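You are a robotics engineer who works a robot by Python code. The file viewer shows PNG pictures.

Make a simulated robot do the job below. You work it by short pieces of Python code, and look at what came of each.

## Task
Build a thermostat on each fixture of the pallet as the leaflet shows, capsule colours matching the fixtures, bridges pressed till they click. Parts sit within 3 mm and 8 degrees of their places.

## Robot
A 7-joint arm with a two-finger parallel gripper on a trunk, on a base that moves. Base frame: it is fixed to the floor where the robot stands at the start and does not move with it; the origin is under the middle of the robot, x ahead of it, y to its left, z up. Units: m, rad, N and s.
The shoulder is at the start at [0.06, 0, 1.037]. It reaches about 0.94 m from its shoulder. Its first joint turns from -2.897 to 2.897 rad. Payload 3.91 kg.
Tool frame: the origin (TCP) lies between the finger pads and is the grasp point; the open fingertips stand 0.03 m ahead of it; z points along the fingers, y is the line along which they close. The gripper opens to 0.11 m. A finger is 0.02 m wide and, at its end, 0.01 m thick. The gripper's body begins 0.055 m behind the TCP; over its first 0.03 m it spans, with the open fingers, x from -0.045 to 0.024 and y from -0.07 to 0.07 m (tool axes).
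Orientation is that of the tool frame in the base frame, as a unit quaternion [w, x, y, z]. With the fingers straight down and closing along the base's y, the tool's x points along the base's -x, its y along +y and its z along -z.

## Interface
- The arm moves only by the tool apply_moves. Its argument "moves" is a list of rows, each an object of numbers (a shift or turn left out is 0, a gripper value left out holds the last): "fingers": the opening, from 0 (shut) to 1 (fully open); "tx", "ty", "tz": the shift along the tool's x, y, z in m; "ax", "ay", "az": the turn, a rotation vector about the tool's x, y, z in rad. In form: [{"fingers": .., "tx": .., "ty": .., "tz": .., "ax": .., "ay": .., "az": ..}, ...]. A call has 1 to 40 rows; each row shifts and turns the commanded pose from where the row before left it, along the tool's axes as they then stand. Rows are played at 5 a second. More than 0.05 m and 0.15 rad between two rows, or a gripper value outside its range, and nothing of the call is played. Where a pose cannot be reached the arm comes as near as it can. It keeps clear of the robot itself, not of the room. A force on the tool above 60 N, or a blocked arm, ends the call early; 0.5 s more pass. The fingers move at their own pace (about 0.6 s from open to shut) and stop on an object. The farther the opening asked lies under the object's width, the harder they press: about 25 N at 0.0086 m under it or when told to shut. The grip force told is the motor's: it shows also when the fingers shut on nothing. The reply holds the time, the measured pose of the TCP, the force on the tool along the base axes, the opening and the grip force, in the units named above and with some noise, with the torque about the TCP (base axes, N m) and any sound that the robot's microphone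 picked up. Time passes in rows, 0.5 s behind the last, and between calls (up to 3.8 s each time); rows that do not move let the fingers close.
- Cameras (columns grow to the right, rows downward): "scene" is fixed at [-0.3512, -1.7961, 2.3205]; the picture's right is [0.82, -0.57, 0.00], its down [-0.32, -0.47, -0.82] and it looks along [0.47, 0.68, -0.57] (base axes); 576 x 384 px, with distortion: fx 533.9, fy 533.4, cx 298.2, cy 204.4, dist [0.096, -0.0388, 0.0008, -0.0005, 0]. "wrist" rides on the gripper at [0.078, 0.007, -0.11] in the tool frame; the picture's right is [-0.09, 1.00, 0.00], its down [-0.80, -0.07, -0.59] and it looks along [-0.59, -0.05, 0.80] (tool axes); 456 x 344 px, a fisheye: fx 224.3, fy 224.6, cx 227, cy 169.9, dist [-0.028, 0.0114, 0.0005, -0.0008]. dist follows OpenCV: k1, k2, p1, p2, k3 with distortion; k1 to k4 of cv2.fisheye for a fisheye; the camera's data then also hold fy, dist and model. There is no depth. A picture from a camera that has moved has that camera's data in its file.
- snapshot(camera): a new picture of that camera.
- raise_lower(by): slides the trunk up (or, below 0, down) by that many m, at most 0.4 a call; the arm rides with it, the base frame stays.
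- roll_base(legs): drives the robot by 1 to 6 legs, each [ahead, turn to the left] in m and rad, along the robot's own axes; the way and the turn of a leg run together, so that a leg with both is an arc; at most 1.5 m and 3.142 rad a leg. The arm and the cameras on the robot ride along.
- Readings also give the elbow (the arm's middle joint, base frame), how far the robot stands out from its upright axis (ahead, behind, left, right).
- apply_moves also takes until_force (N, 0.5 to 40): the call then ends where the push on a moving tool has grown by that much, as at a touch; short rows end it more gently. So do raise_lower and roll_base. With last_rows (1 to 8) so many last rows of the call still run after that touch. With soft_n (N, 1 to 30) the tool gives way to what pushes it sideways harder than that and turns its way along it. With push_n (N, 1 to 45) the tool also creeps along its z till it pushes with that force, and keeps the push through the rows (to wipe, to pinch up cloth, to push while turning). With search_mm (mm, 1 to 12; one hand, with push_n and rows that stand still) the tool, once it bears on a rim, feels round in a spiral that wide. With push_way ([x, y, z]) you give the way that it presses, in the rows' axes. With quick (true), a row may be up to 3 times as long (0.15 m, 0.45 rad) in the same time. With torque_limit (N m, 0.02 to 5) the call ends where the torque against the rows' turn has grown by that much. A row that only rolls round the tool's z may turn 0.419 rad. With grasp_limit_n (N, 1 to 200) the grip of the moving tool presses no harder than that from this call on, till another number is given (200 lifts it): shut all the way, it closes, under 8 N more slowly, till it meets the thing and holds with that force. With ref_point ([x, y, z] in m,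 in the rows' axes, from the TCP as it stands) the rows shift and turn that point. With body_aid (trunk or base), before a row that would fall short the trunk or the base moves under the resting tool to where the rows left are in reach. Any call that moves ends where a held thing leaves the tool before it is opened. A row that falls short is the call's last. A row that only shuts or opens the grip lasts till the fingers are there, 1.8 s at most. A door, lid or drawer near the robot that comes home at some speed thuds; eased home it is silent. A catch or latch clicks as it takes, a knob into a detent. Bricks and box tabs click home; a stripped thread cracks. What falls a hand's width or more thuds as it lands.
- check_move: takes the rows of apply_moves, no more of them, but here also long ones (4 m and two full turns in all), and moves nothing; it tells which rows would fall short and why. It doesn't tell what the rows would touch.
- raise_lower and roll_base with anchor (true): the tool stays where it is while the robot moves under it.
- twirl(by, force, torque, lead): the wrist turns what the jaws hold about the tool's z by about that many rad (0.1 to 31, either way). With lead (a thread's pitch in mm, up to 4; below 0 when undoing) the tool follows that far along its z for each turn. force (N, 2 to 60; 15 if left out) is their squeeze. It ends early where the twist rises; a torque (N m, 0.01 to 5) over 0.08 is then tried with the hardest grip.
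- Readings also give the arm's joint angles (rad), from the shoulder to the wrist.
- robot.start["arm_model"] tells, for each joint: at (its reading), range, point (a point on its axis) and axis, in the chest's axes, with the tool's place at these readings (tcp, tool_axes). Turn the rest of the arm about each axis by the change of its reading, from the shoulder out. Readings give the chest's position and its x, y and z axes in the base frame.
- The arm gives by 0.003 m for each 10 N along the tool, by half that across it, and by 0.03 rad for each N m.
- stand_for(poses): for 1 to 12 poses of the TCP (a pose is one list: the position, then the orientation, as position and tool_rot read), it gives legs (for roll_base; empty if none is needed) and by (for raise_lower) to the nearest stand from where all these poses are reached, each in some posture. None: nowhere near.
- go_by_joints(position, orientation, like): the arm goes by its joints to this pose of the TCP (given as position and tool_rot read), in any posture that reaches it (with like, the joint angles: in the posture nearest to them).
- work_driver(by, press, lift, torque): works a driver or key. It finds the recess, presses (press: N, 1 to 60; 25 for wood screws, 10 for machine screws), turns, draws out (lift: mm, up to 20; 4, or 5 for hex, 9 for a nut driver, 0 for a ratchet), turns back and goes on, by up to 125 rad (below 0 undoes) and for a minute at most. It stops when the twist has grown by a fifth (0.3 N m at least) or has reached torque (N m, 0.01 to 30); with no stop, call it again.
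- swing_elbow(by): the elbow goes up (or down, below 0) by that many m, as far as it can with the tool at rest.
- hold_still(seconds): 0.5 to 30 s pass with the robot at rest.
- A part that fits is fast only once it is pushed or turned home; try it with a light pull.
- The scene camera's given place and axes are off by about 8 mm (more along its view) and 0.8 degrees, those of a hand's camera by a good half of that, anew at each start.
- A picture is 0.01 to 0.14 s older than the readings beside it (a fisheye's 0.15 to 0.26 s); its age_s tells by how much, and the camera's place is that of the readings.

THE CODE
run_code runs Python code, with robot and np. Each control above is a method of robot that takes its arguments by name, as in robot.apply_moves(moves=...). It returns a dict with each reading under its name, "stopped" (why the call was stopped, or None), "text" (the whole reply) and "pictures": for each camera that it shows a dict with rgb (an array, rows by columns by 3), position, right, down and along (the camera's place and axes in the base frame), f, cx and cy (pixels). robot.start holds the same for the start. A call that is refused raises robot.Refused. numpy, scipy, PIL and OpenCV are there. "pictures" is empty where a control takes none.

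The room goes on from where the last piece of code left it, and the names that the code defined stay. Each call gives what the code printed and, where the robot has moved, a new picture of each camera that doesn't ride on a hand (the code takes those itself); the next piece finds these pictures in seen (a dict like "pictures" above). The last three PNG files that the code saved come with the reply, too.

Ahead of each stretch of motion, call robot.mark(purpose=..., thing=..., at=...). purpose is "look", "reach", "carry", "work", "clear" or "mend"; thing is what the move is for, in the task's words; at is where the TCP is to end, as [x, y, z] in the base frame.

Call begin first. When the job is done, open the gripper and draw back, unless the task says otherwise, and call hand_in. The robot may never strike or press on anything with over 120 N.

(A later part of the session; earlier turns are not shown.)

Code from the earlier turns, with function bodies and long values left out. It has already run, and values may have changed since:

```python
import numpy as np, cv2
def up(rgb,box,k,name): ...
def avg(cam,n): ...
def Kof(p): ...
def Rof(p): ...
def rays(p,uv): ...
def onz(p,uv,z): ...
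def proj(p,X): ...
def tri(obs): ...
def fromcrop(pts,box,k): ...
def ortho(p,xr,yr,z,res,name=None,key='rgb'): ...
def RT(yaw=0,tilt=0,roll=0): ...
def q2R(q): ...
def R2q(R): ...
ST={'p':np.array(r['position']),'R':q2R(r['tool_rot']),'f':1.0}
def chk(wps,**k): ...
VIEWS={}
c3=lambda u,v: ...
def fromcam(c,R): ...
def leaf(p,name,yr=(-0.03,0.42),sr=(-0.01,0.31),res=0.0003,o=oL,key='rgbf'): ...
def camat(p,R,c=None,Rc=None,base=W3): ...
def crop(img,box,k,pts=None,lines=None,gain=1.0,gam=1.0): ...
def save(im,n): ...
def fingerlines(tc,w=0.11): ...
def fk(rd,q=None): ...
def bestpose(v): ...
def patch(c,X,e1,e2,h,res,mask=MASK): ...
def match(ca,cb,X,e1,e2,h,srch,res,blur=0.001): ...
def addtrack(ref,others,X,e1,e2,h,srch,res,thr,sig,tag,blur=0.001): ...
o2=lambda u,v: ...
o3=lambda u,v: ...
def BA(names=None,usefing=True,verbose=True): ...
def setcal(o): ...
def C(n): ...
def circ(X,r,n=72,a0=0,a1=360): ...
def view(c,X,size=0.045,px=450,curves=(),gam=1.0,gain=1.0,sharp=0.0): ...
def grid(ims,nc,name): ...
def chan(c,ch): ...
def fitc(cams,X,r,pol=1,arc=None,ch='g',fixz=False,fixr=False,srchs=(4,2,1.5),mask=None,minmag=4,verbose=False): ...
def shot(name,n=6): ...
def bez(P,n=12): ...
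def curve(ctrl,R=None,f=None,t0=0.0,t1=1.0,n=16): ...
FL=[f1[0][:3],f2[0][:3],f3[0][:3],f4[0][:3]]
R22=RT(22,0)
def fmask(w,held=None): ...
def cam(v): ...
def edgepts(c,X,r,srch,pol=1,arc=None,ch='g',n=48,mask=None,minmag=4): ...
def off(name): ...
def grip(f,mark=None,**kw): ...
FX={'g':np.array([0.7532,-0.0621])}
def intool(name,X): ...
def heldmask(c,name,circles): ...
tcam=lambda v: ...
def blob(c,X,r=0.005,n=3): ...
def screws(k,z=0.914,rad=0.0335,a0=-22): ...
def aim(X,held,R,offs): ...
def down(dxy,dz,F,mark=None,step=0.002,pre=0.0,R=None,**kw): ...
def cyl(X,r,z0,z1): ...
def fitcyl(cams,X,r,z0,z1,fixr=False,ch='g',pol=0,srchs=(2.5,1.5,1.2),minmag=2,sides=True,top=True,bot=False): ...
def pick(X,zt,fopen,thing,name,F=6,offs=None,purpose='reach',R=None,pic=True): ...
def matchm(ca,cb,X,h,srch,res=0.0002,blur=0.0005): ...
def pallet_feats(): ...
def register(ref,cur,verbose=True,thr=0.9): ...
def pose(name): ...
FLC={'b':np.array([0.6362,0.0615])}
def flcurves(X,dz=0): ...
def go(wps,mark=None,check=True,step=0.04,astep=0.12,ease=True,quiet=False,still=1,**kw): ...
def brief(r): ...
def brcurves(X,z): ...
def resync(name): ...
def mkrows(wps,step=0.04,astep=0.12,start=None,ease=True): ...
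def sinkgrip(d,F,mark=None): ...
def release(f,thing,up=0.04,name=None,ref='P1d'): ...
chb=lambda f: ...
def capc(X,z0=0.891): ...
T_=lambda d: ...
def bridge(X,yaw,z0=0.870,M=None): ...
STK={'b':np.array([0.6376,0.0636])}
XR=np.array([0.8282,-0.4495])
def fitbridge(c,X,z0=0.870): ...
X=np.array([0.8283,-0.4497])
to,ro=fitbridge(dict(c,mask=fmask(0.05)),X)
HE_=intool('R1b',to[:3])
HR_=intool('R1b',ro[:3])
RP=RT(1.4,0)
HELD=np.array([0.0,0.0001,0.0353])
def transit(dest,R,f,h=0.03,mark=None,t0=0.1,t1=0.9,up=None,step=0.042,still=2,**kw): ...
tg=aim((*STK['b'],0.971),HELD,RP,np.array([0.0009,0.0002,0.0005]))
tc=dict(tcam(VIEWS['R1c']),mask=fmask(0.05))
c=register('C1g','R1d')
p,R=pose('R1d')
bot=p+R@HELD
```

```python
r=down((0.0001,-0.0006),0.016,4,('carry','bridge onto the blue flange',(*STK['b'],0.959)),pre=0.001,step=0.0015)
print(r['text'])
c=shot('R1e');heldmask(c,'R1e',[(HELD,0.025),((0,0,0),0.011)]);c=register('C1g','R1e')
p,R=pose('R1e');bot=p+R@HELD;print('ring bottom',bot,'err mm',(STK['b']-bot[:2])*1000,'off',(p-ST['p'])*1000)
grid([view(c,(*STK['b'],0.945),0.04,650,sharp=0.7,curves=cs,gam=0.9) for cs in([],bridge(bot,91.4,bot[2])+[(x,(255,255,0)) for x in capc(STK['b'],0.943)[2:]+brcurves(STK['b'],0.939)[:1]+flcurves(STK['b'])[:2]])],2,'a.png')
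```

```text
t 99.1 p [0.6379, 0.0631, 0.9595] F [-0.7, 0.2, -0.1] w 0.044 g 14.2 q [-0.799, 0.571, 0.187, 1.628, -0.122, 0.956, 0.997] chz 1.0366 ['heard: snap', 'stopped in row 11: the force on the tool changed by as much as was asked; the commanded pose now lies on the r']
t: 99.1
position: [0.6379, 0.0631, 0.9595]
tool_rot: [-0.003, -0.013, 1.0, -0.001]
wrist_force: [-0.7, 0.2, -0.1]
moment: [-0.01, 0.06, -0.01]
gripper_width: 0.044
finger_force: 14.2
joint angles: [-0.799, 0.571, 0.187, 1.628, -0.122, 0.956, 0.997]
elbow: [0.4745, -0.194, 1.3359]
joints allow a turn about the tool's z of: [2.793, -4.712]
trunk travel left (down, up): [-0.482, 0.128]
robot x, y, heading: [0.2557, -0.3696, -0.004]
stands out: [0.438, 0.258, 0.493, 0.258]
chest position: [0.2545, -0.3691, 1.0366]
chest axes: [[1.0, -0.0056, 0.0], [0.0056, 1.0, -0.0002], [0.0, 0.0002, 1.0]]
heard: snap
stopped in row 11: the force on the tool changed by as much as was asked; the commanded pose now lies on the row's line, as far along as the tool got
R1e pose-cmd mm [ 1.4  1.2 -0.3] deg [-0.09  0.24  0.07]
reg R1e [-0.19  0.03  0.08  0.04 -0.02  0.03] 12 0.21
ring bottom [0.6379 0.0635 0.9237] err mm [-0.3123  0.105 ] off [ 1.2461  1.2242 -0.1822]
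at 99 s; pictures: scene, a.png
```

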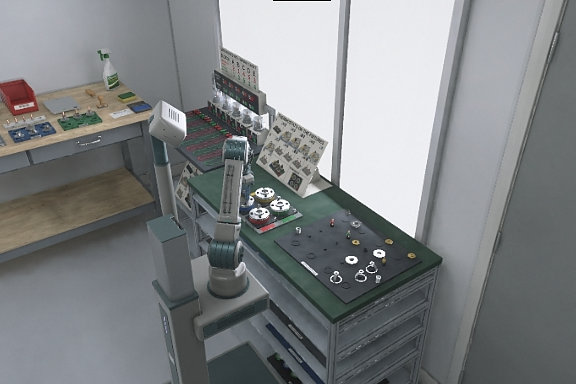

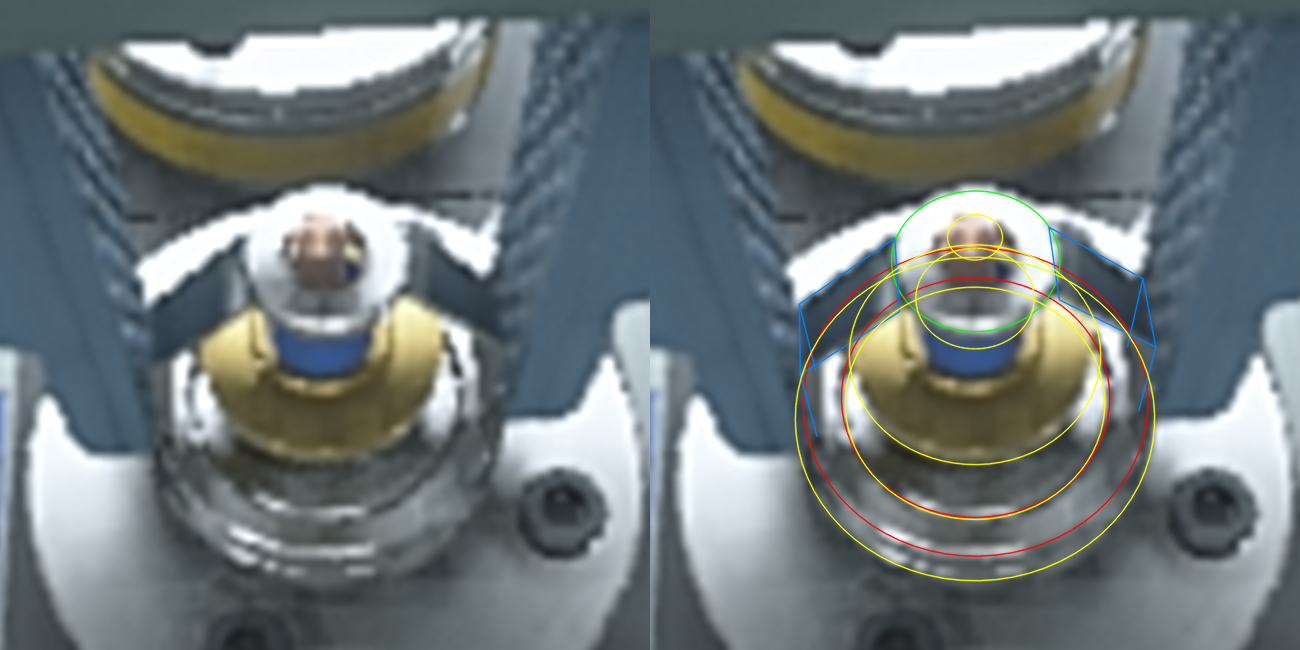

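```python
r=down((0,0),0.007,14,('work','press the bridge home, blue fixture'),step=0.001)
z0=ST['p'][2]
go([(np.r_[ST['p'][:2],0.9635],None,None)],('work','light pull on the bridge, blue fixture'),step=0.002,ease=False,still=3,until_force=4)
c=shot('R1f');heldmask(c,'R1f',[(HELD,0.027),((0,0,0),0.011)]);c=register('R1e','R1f')
p,R=pose('R1f');bot=p+R@HELD;print('ring bottom',bot,'off',(p-ST['p'])*1000)
save(np.hstack([crop(VIEWS[n]['rgbf'],(180,90,275,185),7) for n in('R1e','R1f')]),'a.png')
```

```text
t 100.8 p [0.6393, 0.0618, 0.9583] F [-0.4, -0.6, 12.7] w 0.044 g 14.6 q [-0.799, 0.572, 0.187, 1.632, -0.124, 0.949, 0.997] chz 1.0367 []
t 102.8 p [0.6371, 0.0626, 0.9625] F [-0.4, -0.3, -0.9] w 0.044 g 14.4 q [-0.799, 0.562, 0.188, 1.63, -0.12, 0.962, 0.997] chz 1.0366 ['mean force: [0.15, 0.22, -1.11]']
R1f pose-cmd mm [ 0.3  0.6 -0.7] deg [0.05 0.09 0.12]
reg R1f [-0.03 -0.02  0.28 -0.05  0.   -0.02] 16 0.07
ring bottom [0.637  0.0629 0.9277] off [ 0.2742  0.5926 -0.4507]
at 103 s; pictures: scene, a.png
```

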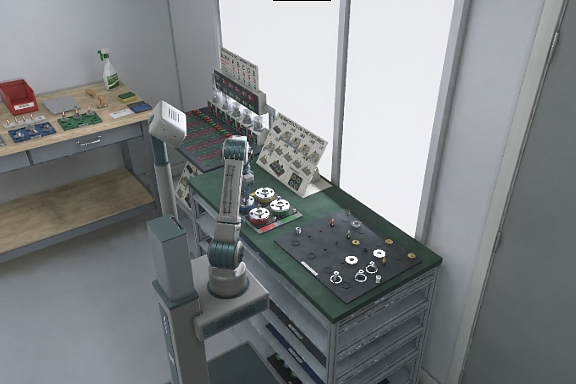

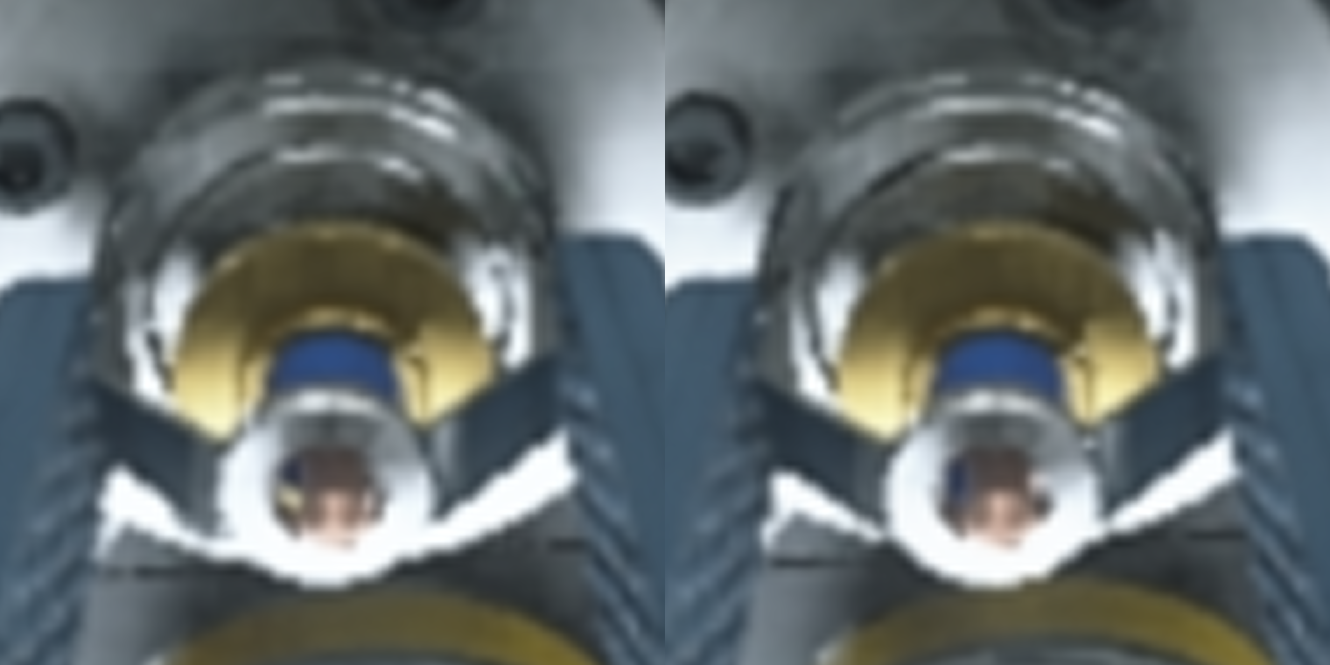

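```python
r=down((-0.0014,-0.0007),0.008,2.5,('work','seat the thermostat again, blue fixture',(*FX['b'],0.959)),pre=0.0005,step=0.0015)
c=release(0.54,'thermostat on the blue fixture',0.055,'R1g',ref='R1c')
to=fitc([c],(0.6365,0.063,0.959),0.0095,fixz=True,pol=0,srchs=(2,1.5));print(to)
print(fitc([c],(*FX['b'],0.9115),0.045,fixz=True,fixr=True,pol=1,srchs=(2,1.5)))
grid([view(c,(*FX['b'],0.935),0.05,700,sharp=0.7,curves=cs,gam=0.9) for cs in([],bridge(FX['b'],91.4,0.9235)+[circ((*FX['b'],0.9115),0.045)])],2,'a.png')
save(crop(c['rgbf'],(0,0,456,220),3),'b.png')
```

```text
t 104.7 p [0.637, 0.0623, 0.9585] F [0.4, -0.2, 0.9] w 0.044 g 14.4 q [-0.801, 0.567, 0.187, 1.635, -0.122, 0.951, 0.998] chz 1.0366 ['stopped in row 6: the force on the tool changed by as much as was asked; the commanded pose now lies on the ro']
t 106.8 p [0.6365, 0.0627, 1.014] F [0.2, 0.9, 0.6] w 0.0599 g 0.1 q [-0.796, 0.503, 0.195, 1.573, -0.105, 1.079, 0.986] chz 1.0366 []
R1g pose-cmd mm [ 1.1  1.2 -0.1] deg [-0.03  0.08  0.14]
reg R1g [ 0.08  0.15  1.06 -0.02 -0.   -0.03] 18 0.06
(array([0.637 , 0.0627, 0.959 , 0.0094]), np.float64(0.35), 42)
(array([0.6359, 0.0624, 0.9115, 0.045 ]), np.float64(0.3), 47)
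at 107 s; pictures: scene, a.png, b.png
```

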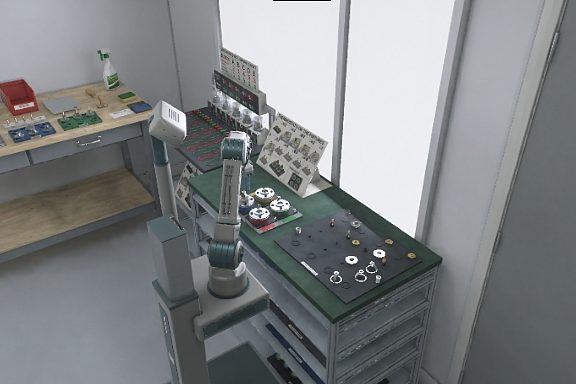

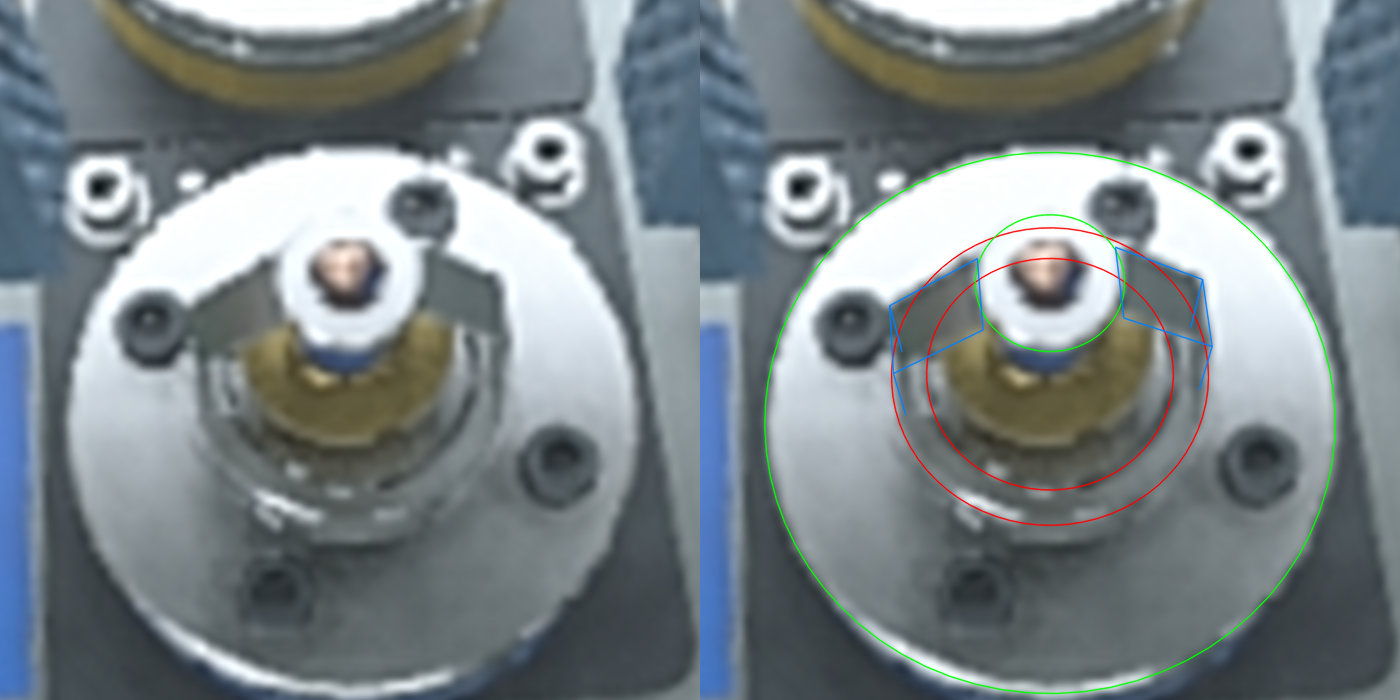

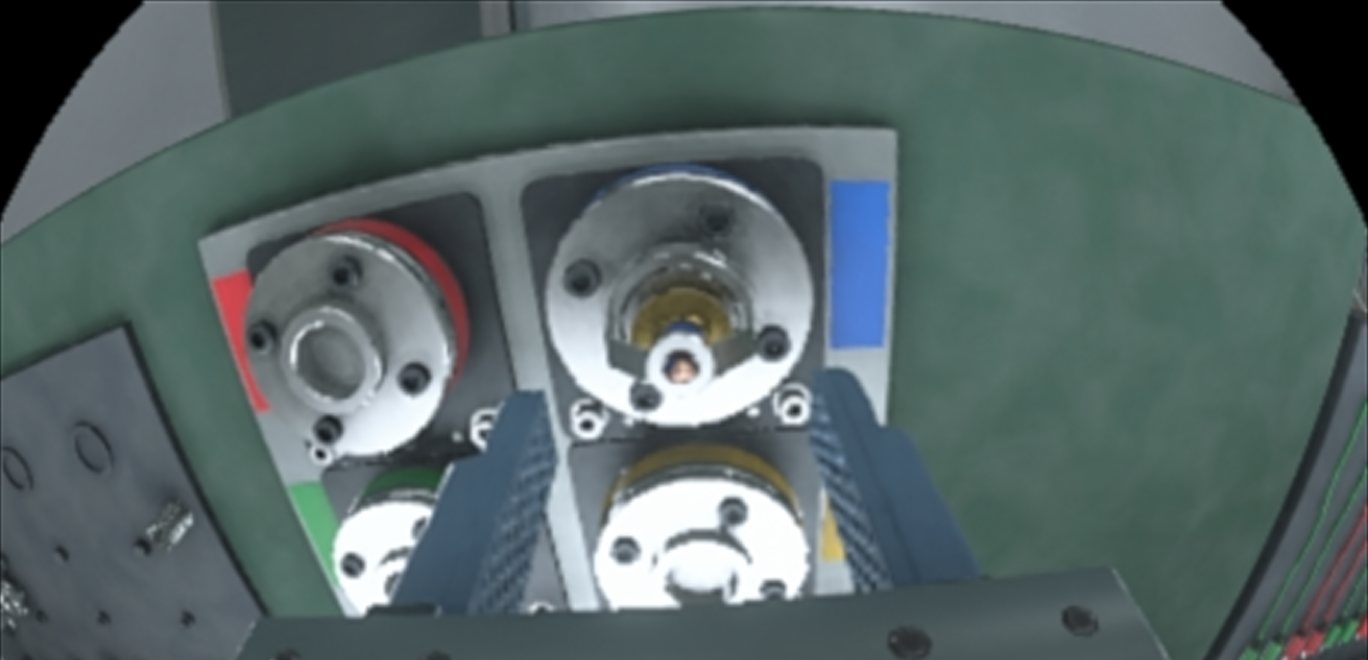

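```python
def scr(c,k,z=0.915,pr=False):
    S=screws(k,z,0.033,-22.0);out=[]
    for X in S:
        b=blob(c,X,0.0055)
        out.append((b-X)[:2]*1000 if b is not None else [np.nan,np.nan])
    return np.array(out)
for k,ns in dict(b=('P1a','P1b','P1d','S1e','B1f','C1g','R1g'),r=('P1a','P1d','C1g','R1c','R1g'),g=('W4','W5','P1a','P1d','C1g'),y=('W5','R1g','C1g')).items():
    for n in ns:
        cc=C(n);s=scr(cc,k)
        o=fitc([cc],(*FX[k],0.9115),0.045,fixz=True,fixr=True,pol=1,srchs=(2,1.5),arc=[(60,300)])
        o2_=fitc([cc],(*FX[k],0.919),0.0155,fixz=True,fixr=True,pol=-1,srchs=(1.5,1.2),arc=[(80,280)])
        print(k,n,s.round(1).tolist(),np.nanmean(s,0).round(1) if np.isfinite(s).any() else None,'plate',((o[0][:2]-FX[k])*1000).round(1) if o[0] is not None else None,o[2],'bore',((o2_[0][:2]-FX[k])*1000).round(1) if o2_[0] is not None and k!='b' else None)
print(FX)
```

```text
b P1a [[nan, nan], [nan, nan], [2.8, -0.6], [-1.9, 1.1]] [0.5 0.2] plate [ 0.2 -0.2] 20 bore None
b P1b [[nan, nan], [nan, nan], [nan, nan], [-2.0, 3.5]] [-2.   3.5] plate [0.5 0.2] 9 bore None
b P1d [[0.8, -2.1], [0.4, -0.3], [1.1, -2.4], [-1.6, 1.8]] [ 0.2 -0.7] plate [ 0.2 -0.4] 26 bore None
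b S1e [[nan, nan], [nan, nan], [1.5, -2.1], [-1.9, 1.4]] [-0.2 -0.3] plate [ 0.3 -0.4] 21 bore None
b B1f [[nan, nan], [nan, nan], [1.2, -1.5], [-2.0, 1.0]] [-0.4 -0.3] plate [ 0.5 -0.2] 22 bore None
b C1g [[nan, nan], [nan, nan], [1.4, -1.6], [-2.3, 0.9]] [-0.4 -0.4] plate [ 0.2 -0.5] 23 bore None
b R1g [[-0.1, -2.0], [0.4, -2.5], [2.4, -2.0], [-1.9, 0.5]] [ 0.2 -1.5] plate [ 0.3 -0.4] 32 bore None
r P1a [[0.4, -1.1], [1.6, -0.3], [2.1, 0.8], [-0.5, 1.2]] [0.9 0.2] plate [ 1.6 -1. ] 25 bore [ 1.8 -0.2]
r P1d [[0.5, -1.9], [1.6, -0.7], [0.9, 0.1], [-1.2, -0.4]] [ 0.4 -0.7] plate [ 1.1 -1.6] 27 bore [ 1.6 -1.1]
r C1g [[0.3, -1.9], [1.3, -0.7], [1.3, -0.4], [-1.2, -0.3]] [ 0.4 -0.8] plate [ 1.2 -1.8] 29 bore [ 1.4 -1. ]
r R1c [[0.2, -1.8], [1.2, -0.7], [0.1, 0.4], [-0.8, 0.4]] [ 0.2 -0.4] plate [ 1.2 -1.9] 21 bore [ 1.5 -0.8]
r R1g [[0.2, -1.9], [1.2, -0.7], [0.8, 0.1], [-1.1, -0.1]] [ 0.3 -0.7] plate [ 1.  -1.8] 24 bore [ 1.3 -0.7]
g W4 [[-0.6, -1.5], [1.7, 2.4], [-0.6, -0.4], [-1.6, -0.9]] [-0.3 -0.1] plate [0.2 0.3] 26 bore [ 0.1 -0.1]
g W5 [[-1.0, -0.8], [0.0, 0.1], [-0.1, 0.8], [-1.9, 0.1]] [-0.7  0. ] plate [0. 0.] 33 bore [ 0.1 -0.1]
g P1a [[2.8, -2.6], [1.5, -0.4], [1.3, 0.5], [-0.6, -0.5]] [ 1.2 -0.7] plate [ 1.9 -1.2] 33 bore [ 2.1 -1. ]
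g P1d [[3.5, -3.4], [nan, nan], [0.3, 0.2], [-1.0, -0.9]] [ 0.9 -1.4] plate [ 1.8 -1.6] 16 bore [ 1.6 -1.5]
g C1g [[2.5, -3.1], [1.0, -0.9], [0.8, -0.0], [-0.6, -1.2]] [ 0.9 -1.3] plate [ 1.9 -1.6] 32 bore [ 1.6 -1.4]
y W5 [[-0.7, -1.1], [0.2, 0.1], [-0.8, 0.9], [-1.4, 0.4]] [-0.7  0.1] plate [0.3 0.3] 25 bore [-0.1  0.4]
y R1g [[nan, nan], [nan, nan], [0.4, 0.3], [-1.3, -0.5]] [-0.4 -0.1] plate [ 0.8 -0.6] 11 bore None
y C1g [[nan, nan], [nan, nan], [-0.2, 0.3], [nan, nan]] [-0.2  0.3] plate [1.5 0.2] 4 bore None
{'g': array([ 0.7532, -0.0621]), 'y': array([0.7497, 0.0655]), 'b': array([0.6361, 0.0627]), 'r': array([ 0.6386, -0.0648])}
at 107 s; pictures: none, as the robot has not moved
```

```python
for k,ns in dict(g=('W4','W5','P1a','P1d','C1g'),r=('W5','P1a','P1d','C1g','R1g','W2'),y=('W5','W4','R1g')).items():
    o=fitc([C(n) for n in ns],(*FX[k],0.9115),0.045,pol=1,srchs=(2,1.5),arc=[(60,300)]);o2_=fitc([C(n) for n in ns],(*FX[k],0.919),0.0155,pol=-1,srchs=(1.5,1.2),arc=[(80,280)]);print(k,o,o2_)
FX.update(g=np.array([0.7534,-0.0624]),r=np.array([0.6394,-0.0652]),y=np.array([0.7500,0.0655]))
def hover_flange(X,R,name,thing,h=0.02):
    transit((*(np.array(X[:2])-[0.0013,0.0004]),0.95),R,0.58,h=h,mark=('reach',thing,(*X[:2],0.903)))
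    c=shot(name);o=fitc([c],(*X[:2],0.884),0.0252,fixz=True,srchs=(4,2,1.5));print(o)
    save(crop(c['rgbf'],(0,0,456,220),3,lines=[proj(c,circ(o[0][:3],0.025))]),'a.png');return o[0][:2]
X=hover_flange(FL[1],RT(12,0),'F2a','flange for the yellow fixture')
```

```text
g (array([ 0.7533, -0.0624,  0.9129,  0.0448]), np.float64(0.25), 139) (array([ 0.7536, -0.0627,  0.9209,  0.0146]), np.float64(0.25), 134)
r (array([ 0.639 , -0.0653,  0.9131,  0.0448]), np.float64(0.28), 157) (array([ 0.6406, -0.0665,  0.9182,  0.0152]), np.float64(0.24), 130)
y (array([0.7494, 0.0651, 0.9125, 0.045 ]), np.float64(0.21), 44) (array([ 481.3442,  393.2576, -777.0796,   55.2851]), np.float64(0.1), 27)
t 110.9 p [0.8023, -0.5318, 0.95] F [0.2, 0.0, 0.5] w 0.0638 g 0.0 q [0.258, 0.515, -0.079, 1.744, 0.054, 0.885, -0.572] chz 1.0366 ['mean force: [0.5, -0.17, -0.24]']
F2a pose-cmd mm [0.8 0.1 0.7] deg [ 0.25 -0.   -0.17]
(array([ 0.8016, -0.5321,  0.884 ,  0.0252]), np.float64(0.1), 48)
at 111 s; pictures: scene, a.png
```

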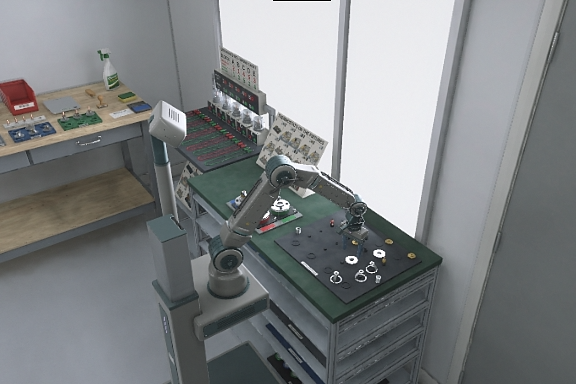

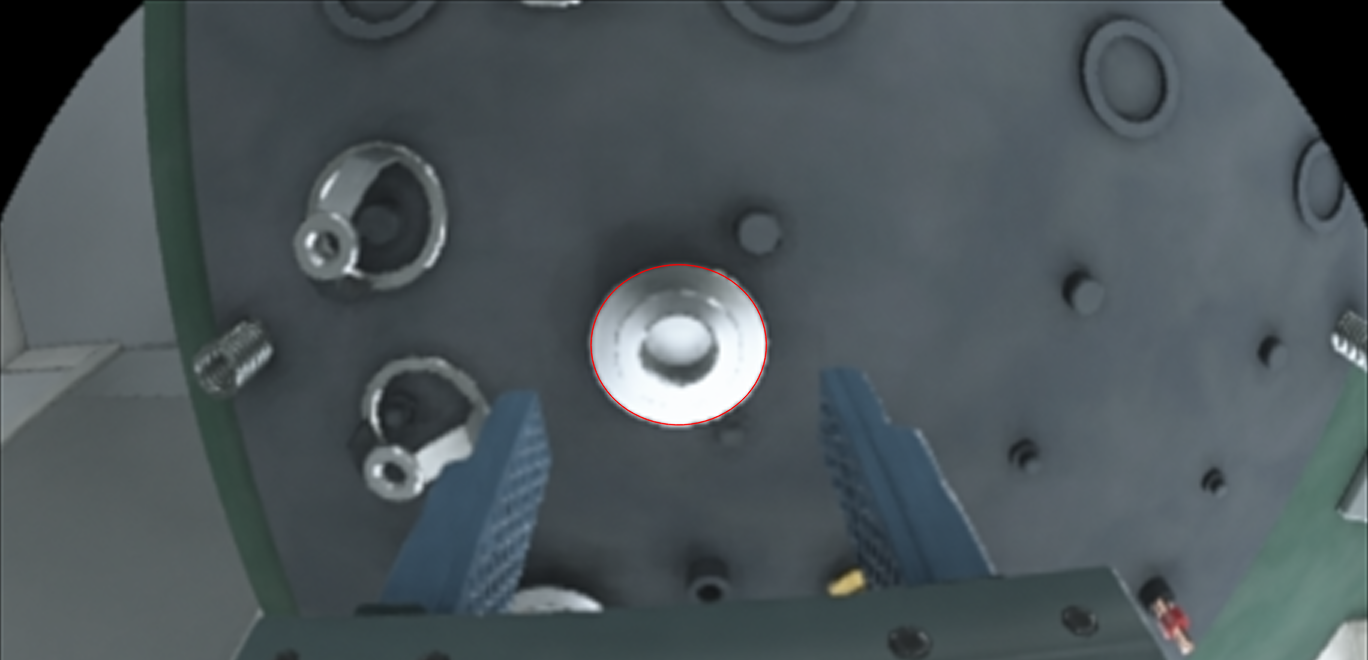

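```python
FX.update(b=np.array([0.6357,0.0624]),g=np.array([0.7533,-0.0624]),r=np.array([0.6390,-0.0653]),y=np.array([0.7496,0.0652]))
def pick(X,zt,fopen,thing,name,F,offs,R=None):
    tg=np.array([X[0],X[1],zt])-offs
    rows,e=mkrows(curve([np.r_[tg[:2],ST['p'][2]-0.3*(ST['p'][2]-zt)],tg],R,fopen,t1=0.6),step=0.02)
    assert 'every row is in reach' in robot.check_move(moves=rows)['text']
    robot.mark(purpose='reach',thing=thing,at=[float(X[0]),float(X[1]),float(zt)])
    r=robot.apply_moves(moves=rows+[dict(fingers=fopen),dict(fingers=0.0),dict(fingers=0.0)],grasp_limit_n=F);brief(r);ST.update(p=e[0],R=e[1],f=0.0,r=r)
    assert not r['stopped']
    return shot(name,4)
def blend(name): return 0.6*off(name)+0.4*np.array([0.0014,0.0004,off(name)[2]])
def pick_flange(X,hov,name,thing):
    c=pick(X,0.9028,0.55,thing,name,6,blend(hov))
    assert 0.046<ST['r']['gripper_width']<0.052
    o=fitc([c],(*X,0.884),0.0252,fixz=True,srchs=(2,1.5));H=intool(name,o[0][:3]);print(o,pose(name)[0],H)
    save(crop(c['rgbf'],(150,70,310,210),4,lines=[proj(c,circ(o[0][:3],0.025))]),'a.png');return H
def carry_flange(k,H,name,thing):
    hov=np.r_[FX[k]+0.012*np.array([np.cos(.384),np.sin(.384)])-[0.001,0.0004],0.985]
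    transit(hov,R22,0,h=0.035,up=0.05,mark=('carry',thing,(*FX[k],0.942)))
    shot(name);heldmask(None,name,[(H,0.027)]);c=C(name)
    o1=fitc([c],(*FX[k],0.913),0.0448,fixz=True,fixr=True,pol=1,srchs=(2,1.5));print('plate',o1)
    o3=fitc([c],(*FX[k],0.921),0.015,fixz=True,fixr=True,pol=-1,srchs=(1.5,1.2),minmag=2);print('bore',o3)
    print('screws',scr(c,k,0.9165).round(1).tolist(),'held',fitc([tcam(VIEWS[name])],H,0.0252,fixz=True,pol=0,srchs=(1.5,1.2)))
    grid([view(c,(*FX[k],0.92),0.055,650,sharp=0.7,curves=cs) for cs in([],[circ((*FX[k],0.913),0.0448),circ((*FX[k],0.921),0.015),circ((*FX[k],0.921),0.021)])],2,'b.png')
HELD=pick_flange(X,'F2a','F2b','flange for the yellow fixture')
carry_flange('y',HELD,'P2a','flange to the yellow fixture')
```

```text
t 113.5 p [0.8008, -0.532, 0.9009] F [0.1, -0.4, 0.7] w 0.0482 g 6.1 q [0.262, 0.586, -0.072, 1.785, 0.059, 0.766, -0.578] chz 1.0366 ['mean force: [-0.08, 0.1, -0.01]']
F2b pose-cmd mm [0.6 0.1 0. ] deg [-0.12 -0.26 -0.11]
(array([ 0.8027, -0.5319,  0.884 ,  0.0254]), np.float64(0.17), 30) [ 0.8012 -0.5323  0.9021] [-0.0015  0.0001  0.0181]
t 118.0 p [0.7606, 0.0697, 0.9861] F [-0.5, 0.9, -0.3] w 0.0482 g 6.7 q [-0.705, 0.754, 0.141, 1.21, -0.105, 1.178, 0.461] chz 1.0366 ['mean force: [-0.15, 0.01, -0.38]']
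P2a pose-cmd mm [0.4 0.7 0.9] deg [ 0.25 -0.21 -0.14]
plate (array([0.7499, 0.0645, 0.913 , 0.0448]), np.float64(0.28), 30)
bore (array([0.7504, 0.0645, 0.921 , 0.015 ]), np.float64(0.16), 20)
screws [[nan, nan], [nan, nan], [2.5, -0.7], [-0.8, 0.1]] held (array([-0.0017, -0.0001,  0.0181,  0.0252]), np.float64(0.16), 28)
at 118 s; pictures: scene, a.png, b.png
```

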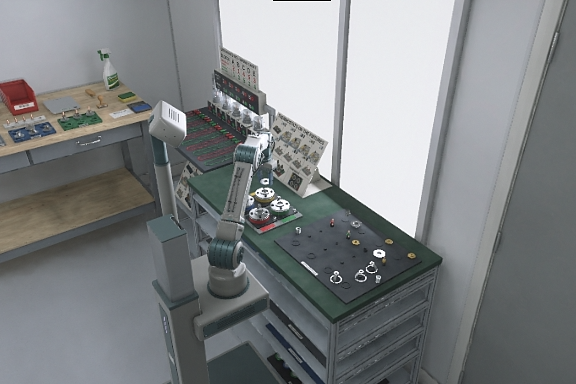

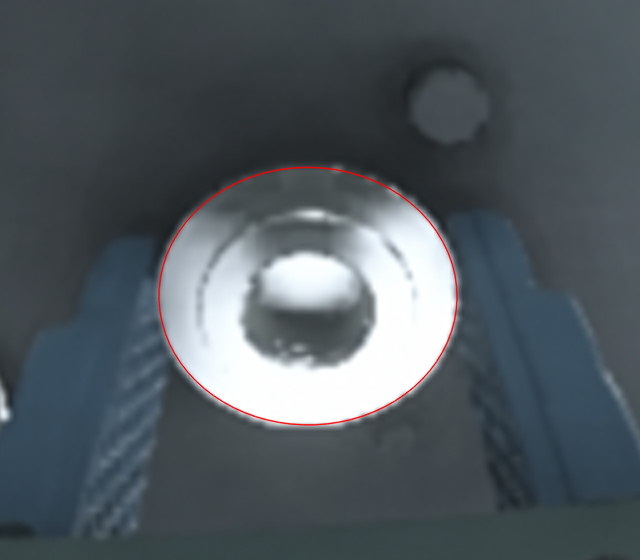

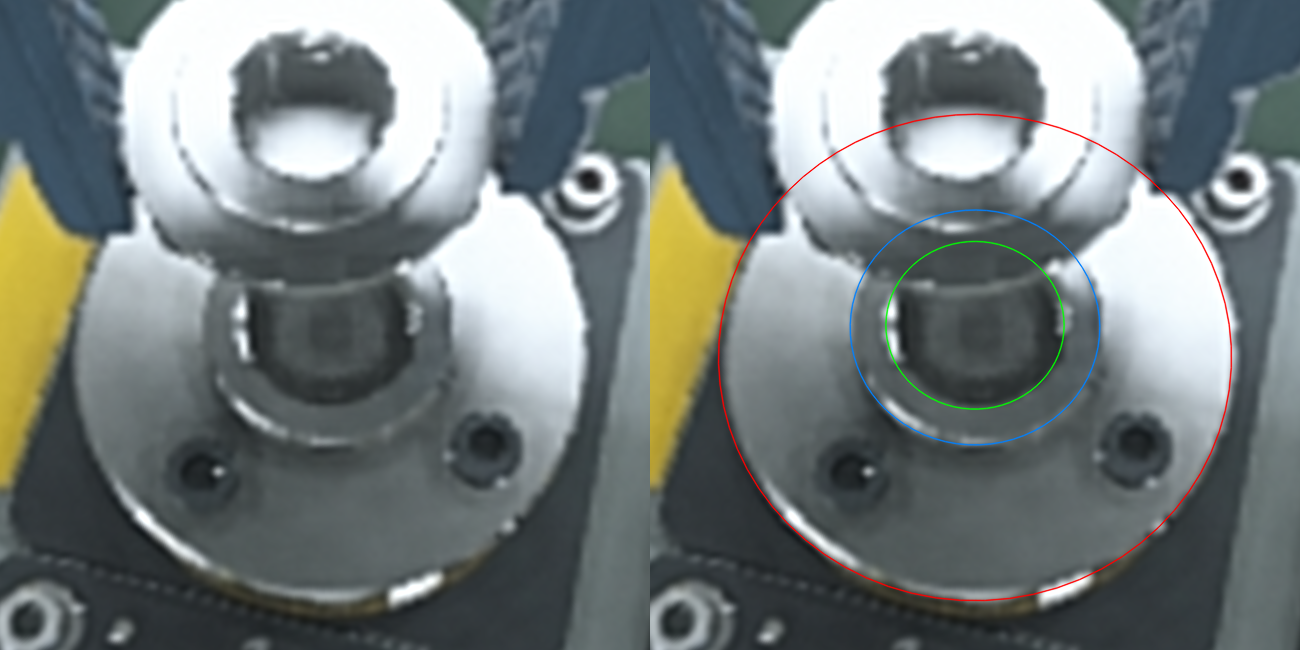

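```python
def place(target_xy,H,offs,zpre,zend,F,mark,step=0.002):
    tg=aim((*target_xy,0),H*np.array([1,1,1]),ST['R'],np.r_[offs[:2],0]);d=tg[:2]-ST['p'][:2]
    return down(d,ST['p'][2]-zend,F,mark,step=step,pre=ST['p'][2]-zpre)
FX['y']=np.array([0.7500,0.0646])
HELD=np.array([-0.0016,0,0.0181])
r=place(FX['y'],HELD,np.array([0.0008,0.0007]),0.958,0.937,3,('carry','flange into the yellow fixture',(*FX['y'],0.942)))
print(ST['p'])
```

```text
t 122.3 p [0.7487, 0.064, 0.9406] F [0.6, -0.3, 0.4] w 0.0482 g 5.9 q [-0.709, 0.766, 0.138, 1.323, -0.108, 1.052, 0.473] chz 1.0366 ['stopped in row 18: the force on the tool changed by as much as was asked; the commanded pose now lies on the r']
[0.7477 0.0633 0.9406]
at 122 s; pictures: scene
```

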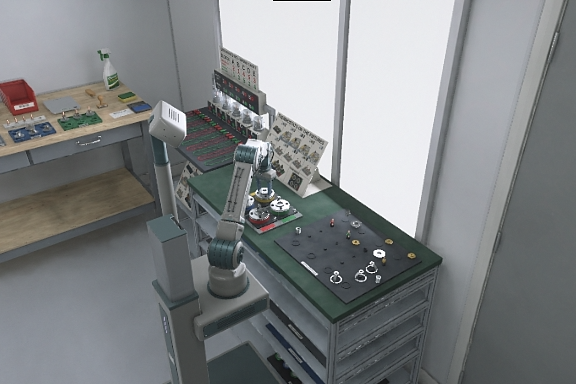

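```python
def flange_seat(k,name,ref):
    c=release(0.56,'flange on the %s fixture'%NM[k],0.05,name,ref=ref)
    o1=fitc([c],(*FX[k],0.913),0.0448,fixz=True,fixr=True,pol=1,srchs=(2,1.5));print('plate',o1)
    o=fitc([c],(*FX[k],0.9255),0.0108,fixz=True,fixr=True,pol=-1,srchs=(2,1.5));print('pocket',o)
    o2_=fitc([c],(*o[0][:2],0.9225),0.025,fixz=True,fixr=True,pol=0,srchs=(1.5,1.2),minmag=2);print('rim',o2_)
    FLC[k]=o2_[0][:2].copy()
    grid([view(c,(*FX[k],0.92),0.05,600,sharp=0.7,curves=cs) for cs in([],flcurves(FLC[k])+[circ((*FX[k],0.913),0.0448)])],2,'b.png')
NM=dict(b='blue',y='yellow',g='green',r='red')
flange_seat('y','P2b','P2a')
X=hover_flange(FL[2],R22,'F3a','flange for the green fixture',h=0.03)
```

```text
t 124.1 p [0.7496, 0.0631, 0.9926] F [-0.1, 0.1, -0.5] w 0.0614 g 0.0 q [-0.709, 0.716, 0.141, 1.262, -0.101, 1.171, 0.468] chz 1.0366 []
P2b pose-cmd mm [1.  0.8 1.2] deg [-0.12 -0.   -0.13]
reg P2b [-0.64 -1.06 -1.35 -0.01  0.   -0.01] 12 0.06
plate (array([0.7499, 0.0645, 0.913 , 0.0448]), np.float64(0.27), 41)
pocket (array([0.7489, 0.0636, 0.9255, 0.0108]), np.float64(0.35), 35)
rim (array([0.75  , 0.0644, 0.9225, 0.025 ]), np.float64(0.23), 32)
t 127.6 p [0.9774, -0.3473, 0.9493] F [-0.3, -0.7, 0.1] w 0.0633 g 0.2 q [-0.003, 0.906, 0.079, 1.021, -0.072, 1.215, -0.312] chz 1.0366 ['mean force: [-0.08, 0.22, 0.04]']
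F3a pose-cmd mm [ 1.   0.2 -0.4] deg [-0.29 -0.09 -0.08]
(array([ 0.9788, -0.3482,  0.884 ,  0.0252]), np.float64(0.19), 48)
at 128 s; pictures: scene, b.png, a.png
```

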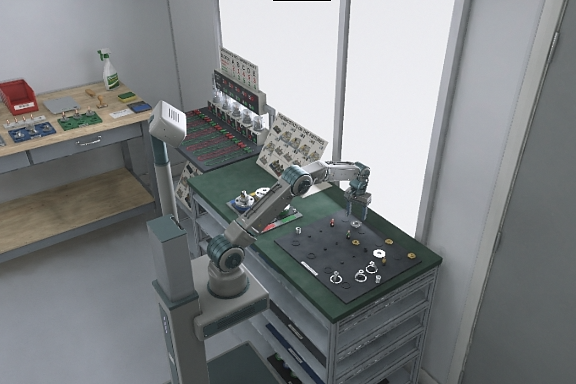

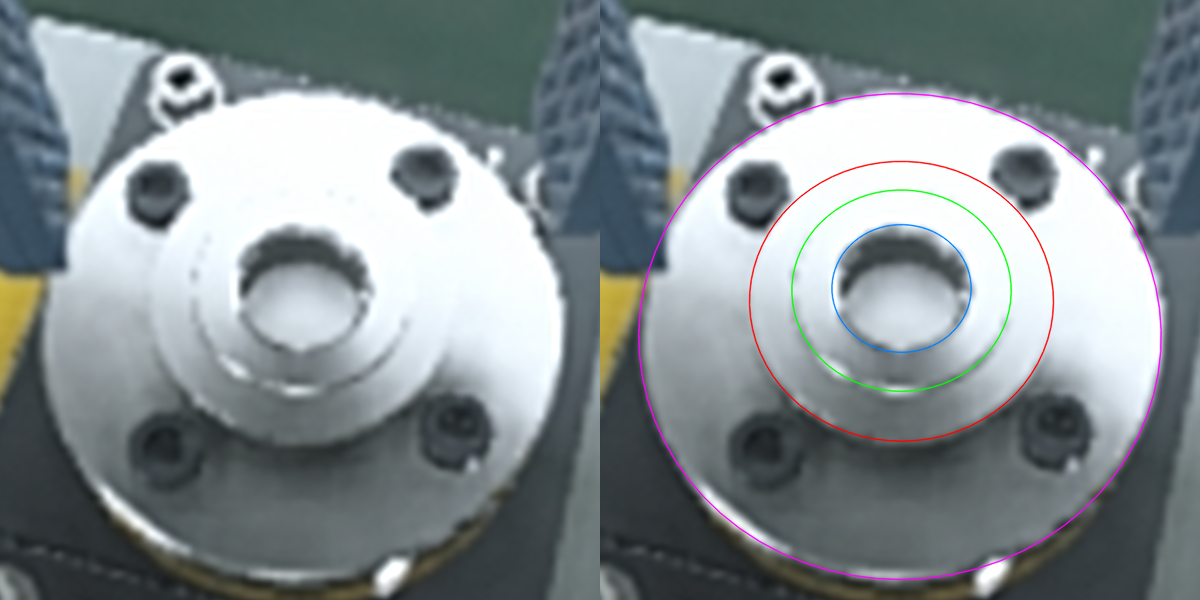

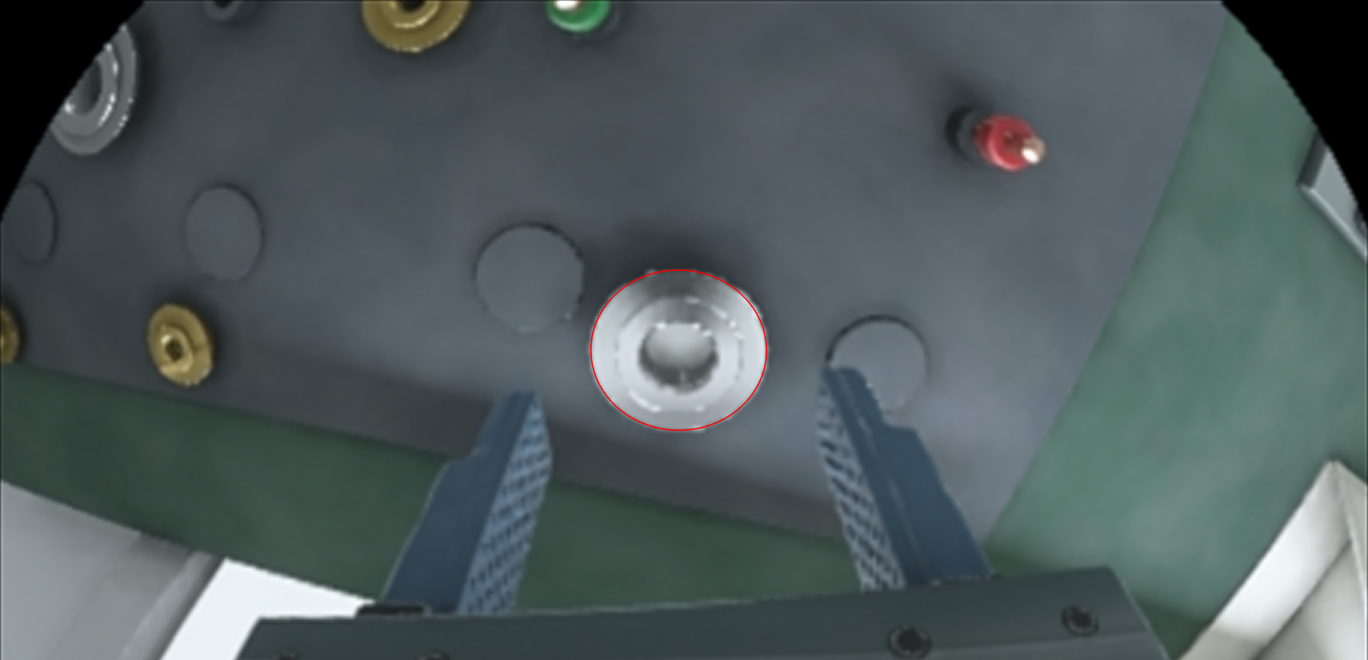

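```python
FLC['y']=np.array([0.7497,0.0642])
HELD=pick_flange(X,'F3a','F3b','flange for the green fixture')
carry_flange('g',HELD,'P3a','flange to the green fixture')
```

```text
t 130.5 p [0.9795, -0.3489, 0.9051] F [-0.1, -1.2, 0.4] w 0.049 g 6.9 q [0.002, 0.955, 0.079, 1.063, -0.07, 1.121, -0.314] chz 1.0366 ['mean force: [-0.18, -0.04, 0.34]']
F3b pose-cmd mm [ 1.4 -0.1  1.2] deg [ 0.06 -0.31 -0.09]
(array([ 0.9791, -0.3486,  0.884 ,  0.0253]), np.float64(0.24), 31) [ 0.9791 -0.3486  0.9044] [ 0.0001 -0.      0.0204]
t 133.7 p [0.7642, -0.058, 0.9863] F [0.4, 0.6, 0.0] w 0.049 g 6.6 q [-0.511, 0.546, 0.141, 1.58, -0.089, 1.016, 0.291] chz 1.0366 ['mean force: [-0.39, 0.2, -0.48]']
P3a pose-cmd mm [1.4 0.6 0.9] deg [ 0.1  -0.34 -0.11]
plate (array([ 0.7529, -0.0626,  0.913 ,  0.0448]), np.float64(0.29), 30)
bore (array([ 0.7539, -0.0626,  0.921 ,  0.015 ]), np.float64(0.21), 25)
screws [[nan, nan], [nan, nan], [1.2, 0.1], [-1.6, 0.9]] held (array([-0.0004,  0.0002,  0.0204,  0.025 ]), np.float64(0.26), 30)
at 134 s; pictures: scene, a.png, b.png
```

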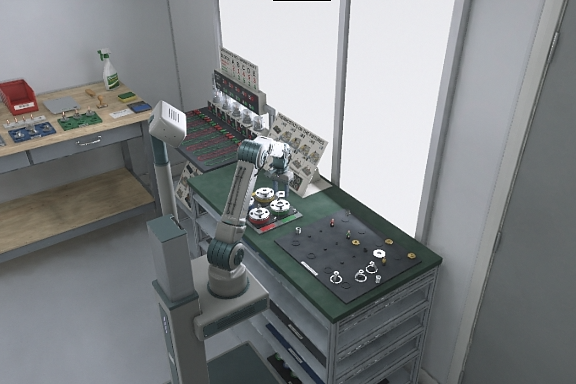

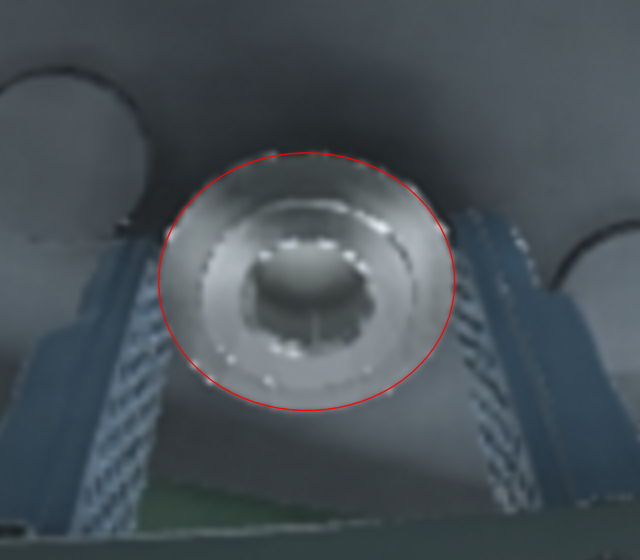

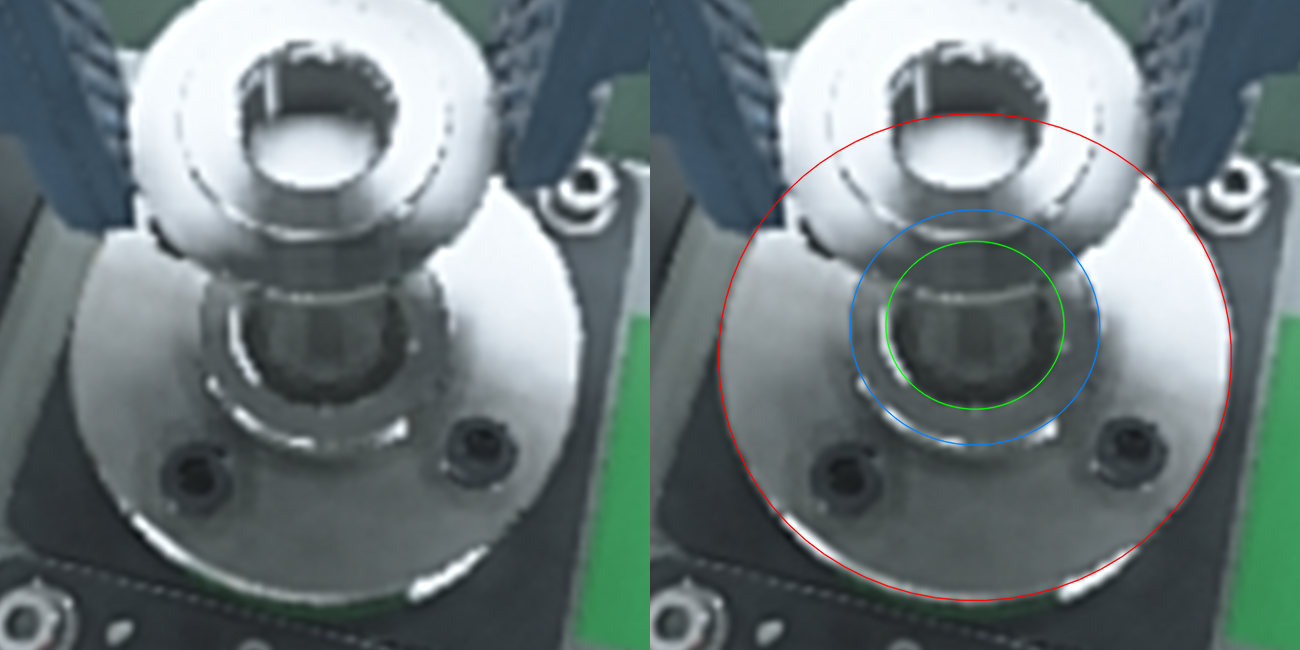

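```python
FX['g']=np.array([0.7531,-0.0625])
HELD=np.array([-0.0002,0,0.0204])
r=place(FX['g'],HELD,np.array([0.0012,0.0006]),0.960,0.938,3,('carry','flange into the green fixture',(*FX['g'],0.943)))
print(ST['p']);assert r['stopped'] and ST['p'][2]<0.945
flange_seat('g','P3b','P3a')
X=hover_flange(FL[3],R22,'F4a','flange for the red fixture',h=0.03)
```

```text
t 137.4 p [0.7531, -0.0623, 0.9427] F [-1.1, -0.5, 0.9] w 0.049 g 6.6 q [-0.518, 0.572, 0.136, 1.67, -0.098, 0.899, 0.305] chz 1.0366 ['stopped in row 16: the force on the tool changed by as much as was asked; the commanded pose now lies on the r']
[ 0.7517 -0.0632  0.9433]
t 139.3 p [0.7529, -0.0614, 0.9956] F [0.3, 0.1, -0.3] w 0.0616 g 0.0 q [-0.513, 0.508, 0.143, 1.614, -0.086, 1.018, 0.295] chz 1.0366 []
P3b pose-cmd mm [1.8 1.4 2.4] deg [ 0.1  -0.37 -0.11]
reg P3b [-0.15  0.36 -1.11  0.01  0.05  0.04] 18 0.12
plate (array([ 0.7528, -0.0623,  0.913 ,  0.0448]), np.float64(0.27), 42)
pocket (array([ 0.7529, -0.0623,  0.9255,  0.0108]), np.float64(0.65), 44)
rim (array([ 0.7534, -0.0617,  0.9225,  0.025 ]), np.float64(0.26), 29)
t 143.0 p [0.9249, -0.5666, 0.9512] F [0.4, -1.0, 0.1] w 0.0628 g 0.1 q [0.316, 0.831, 0.019, 1.159, -0.017, 1.152, -0.684] chz 1.0366 ['mean force: [0.28, -0.48, 0.02]']
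F4a pose-cmd mm [ 0.  -0.9  1.5] deg [-0.09  0.06 -0.04]
(array([ 0.9243, -0.5655,  0.884 ,  0.0252]), np.float64(0.11), 48)
at 143 s; pictures: scene, b.png, a.png
```

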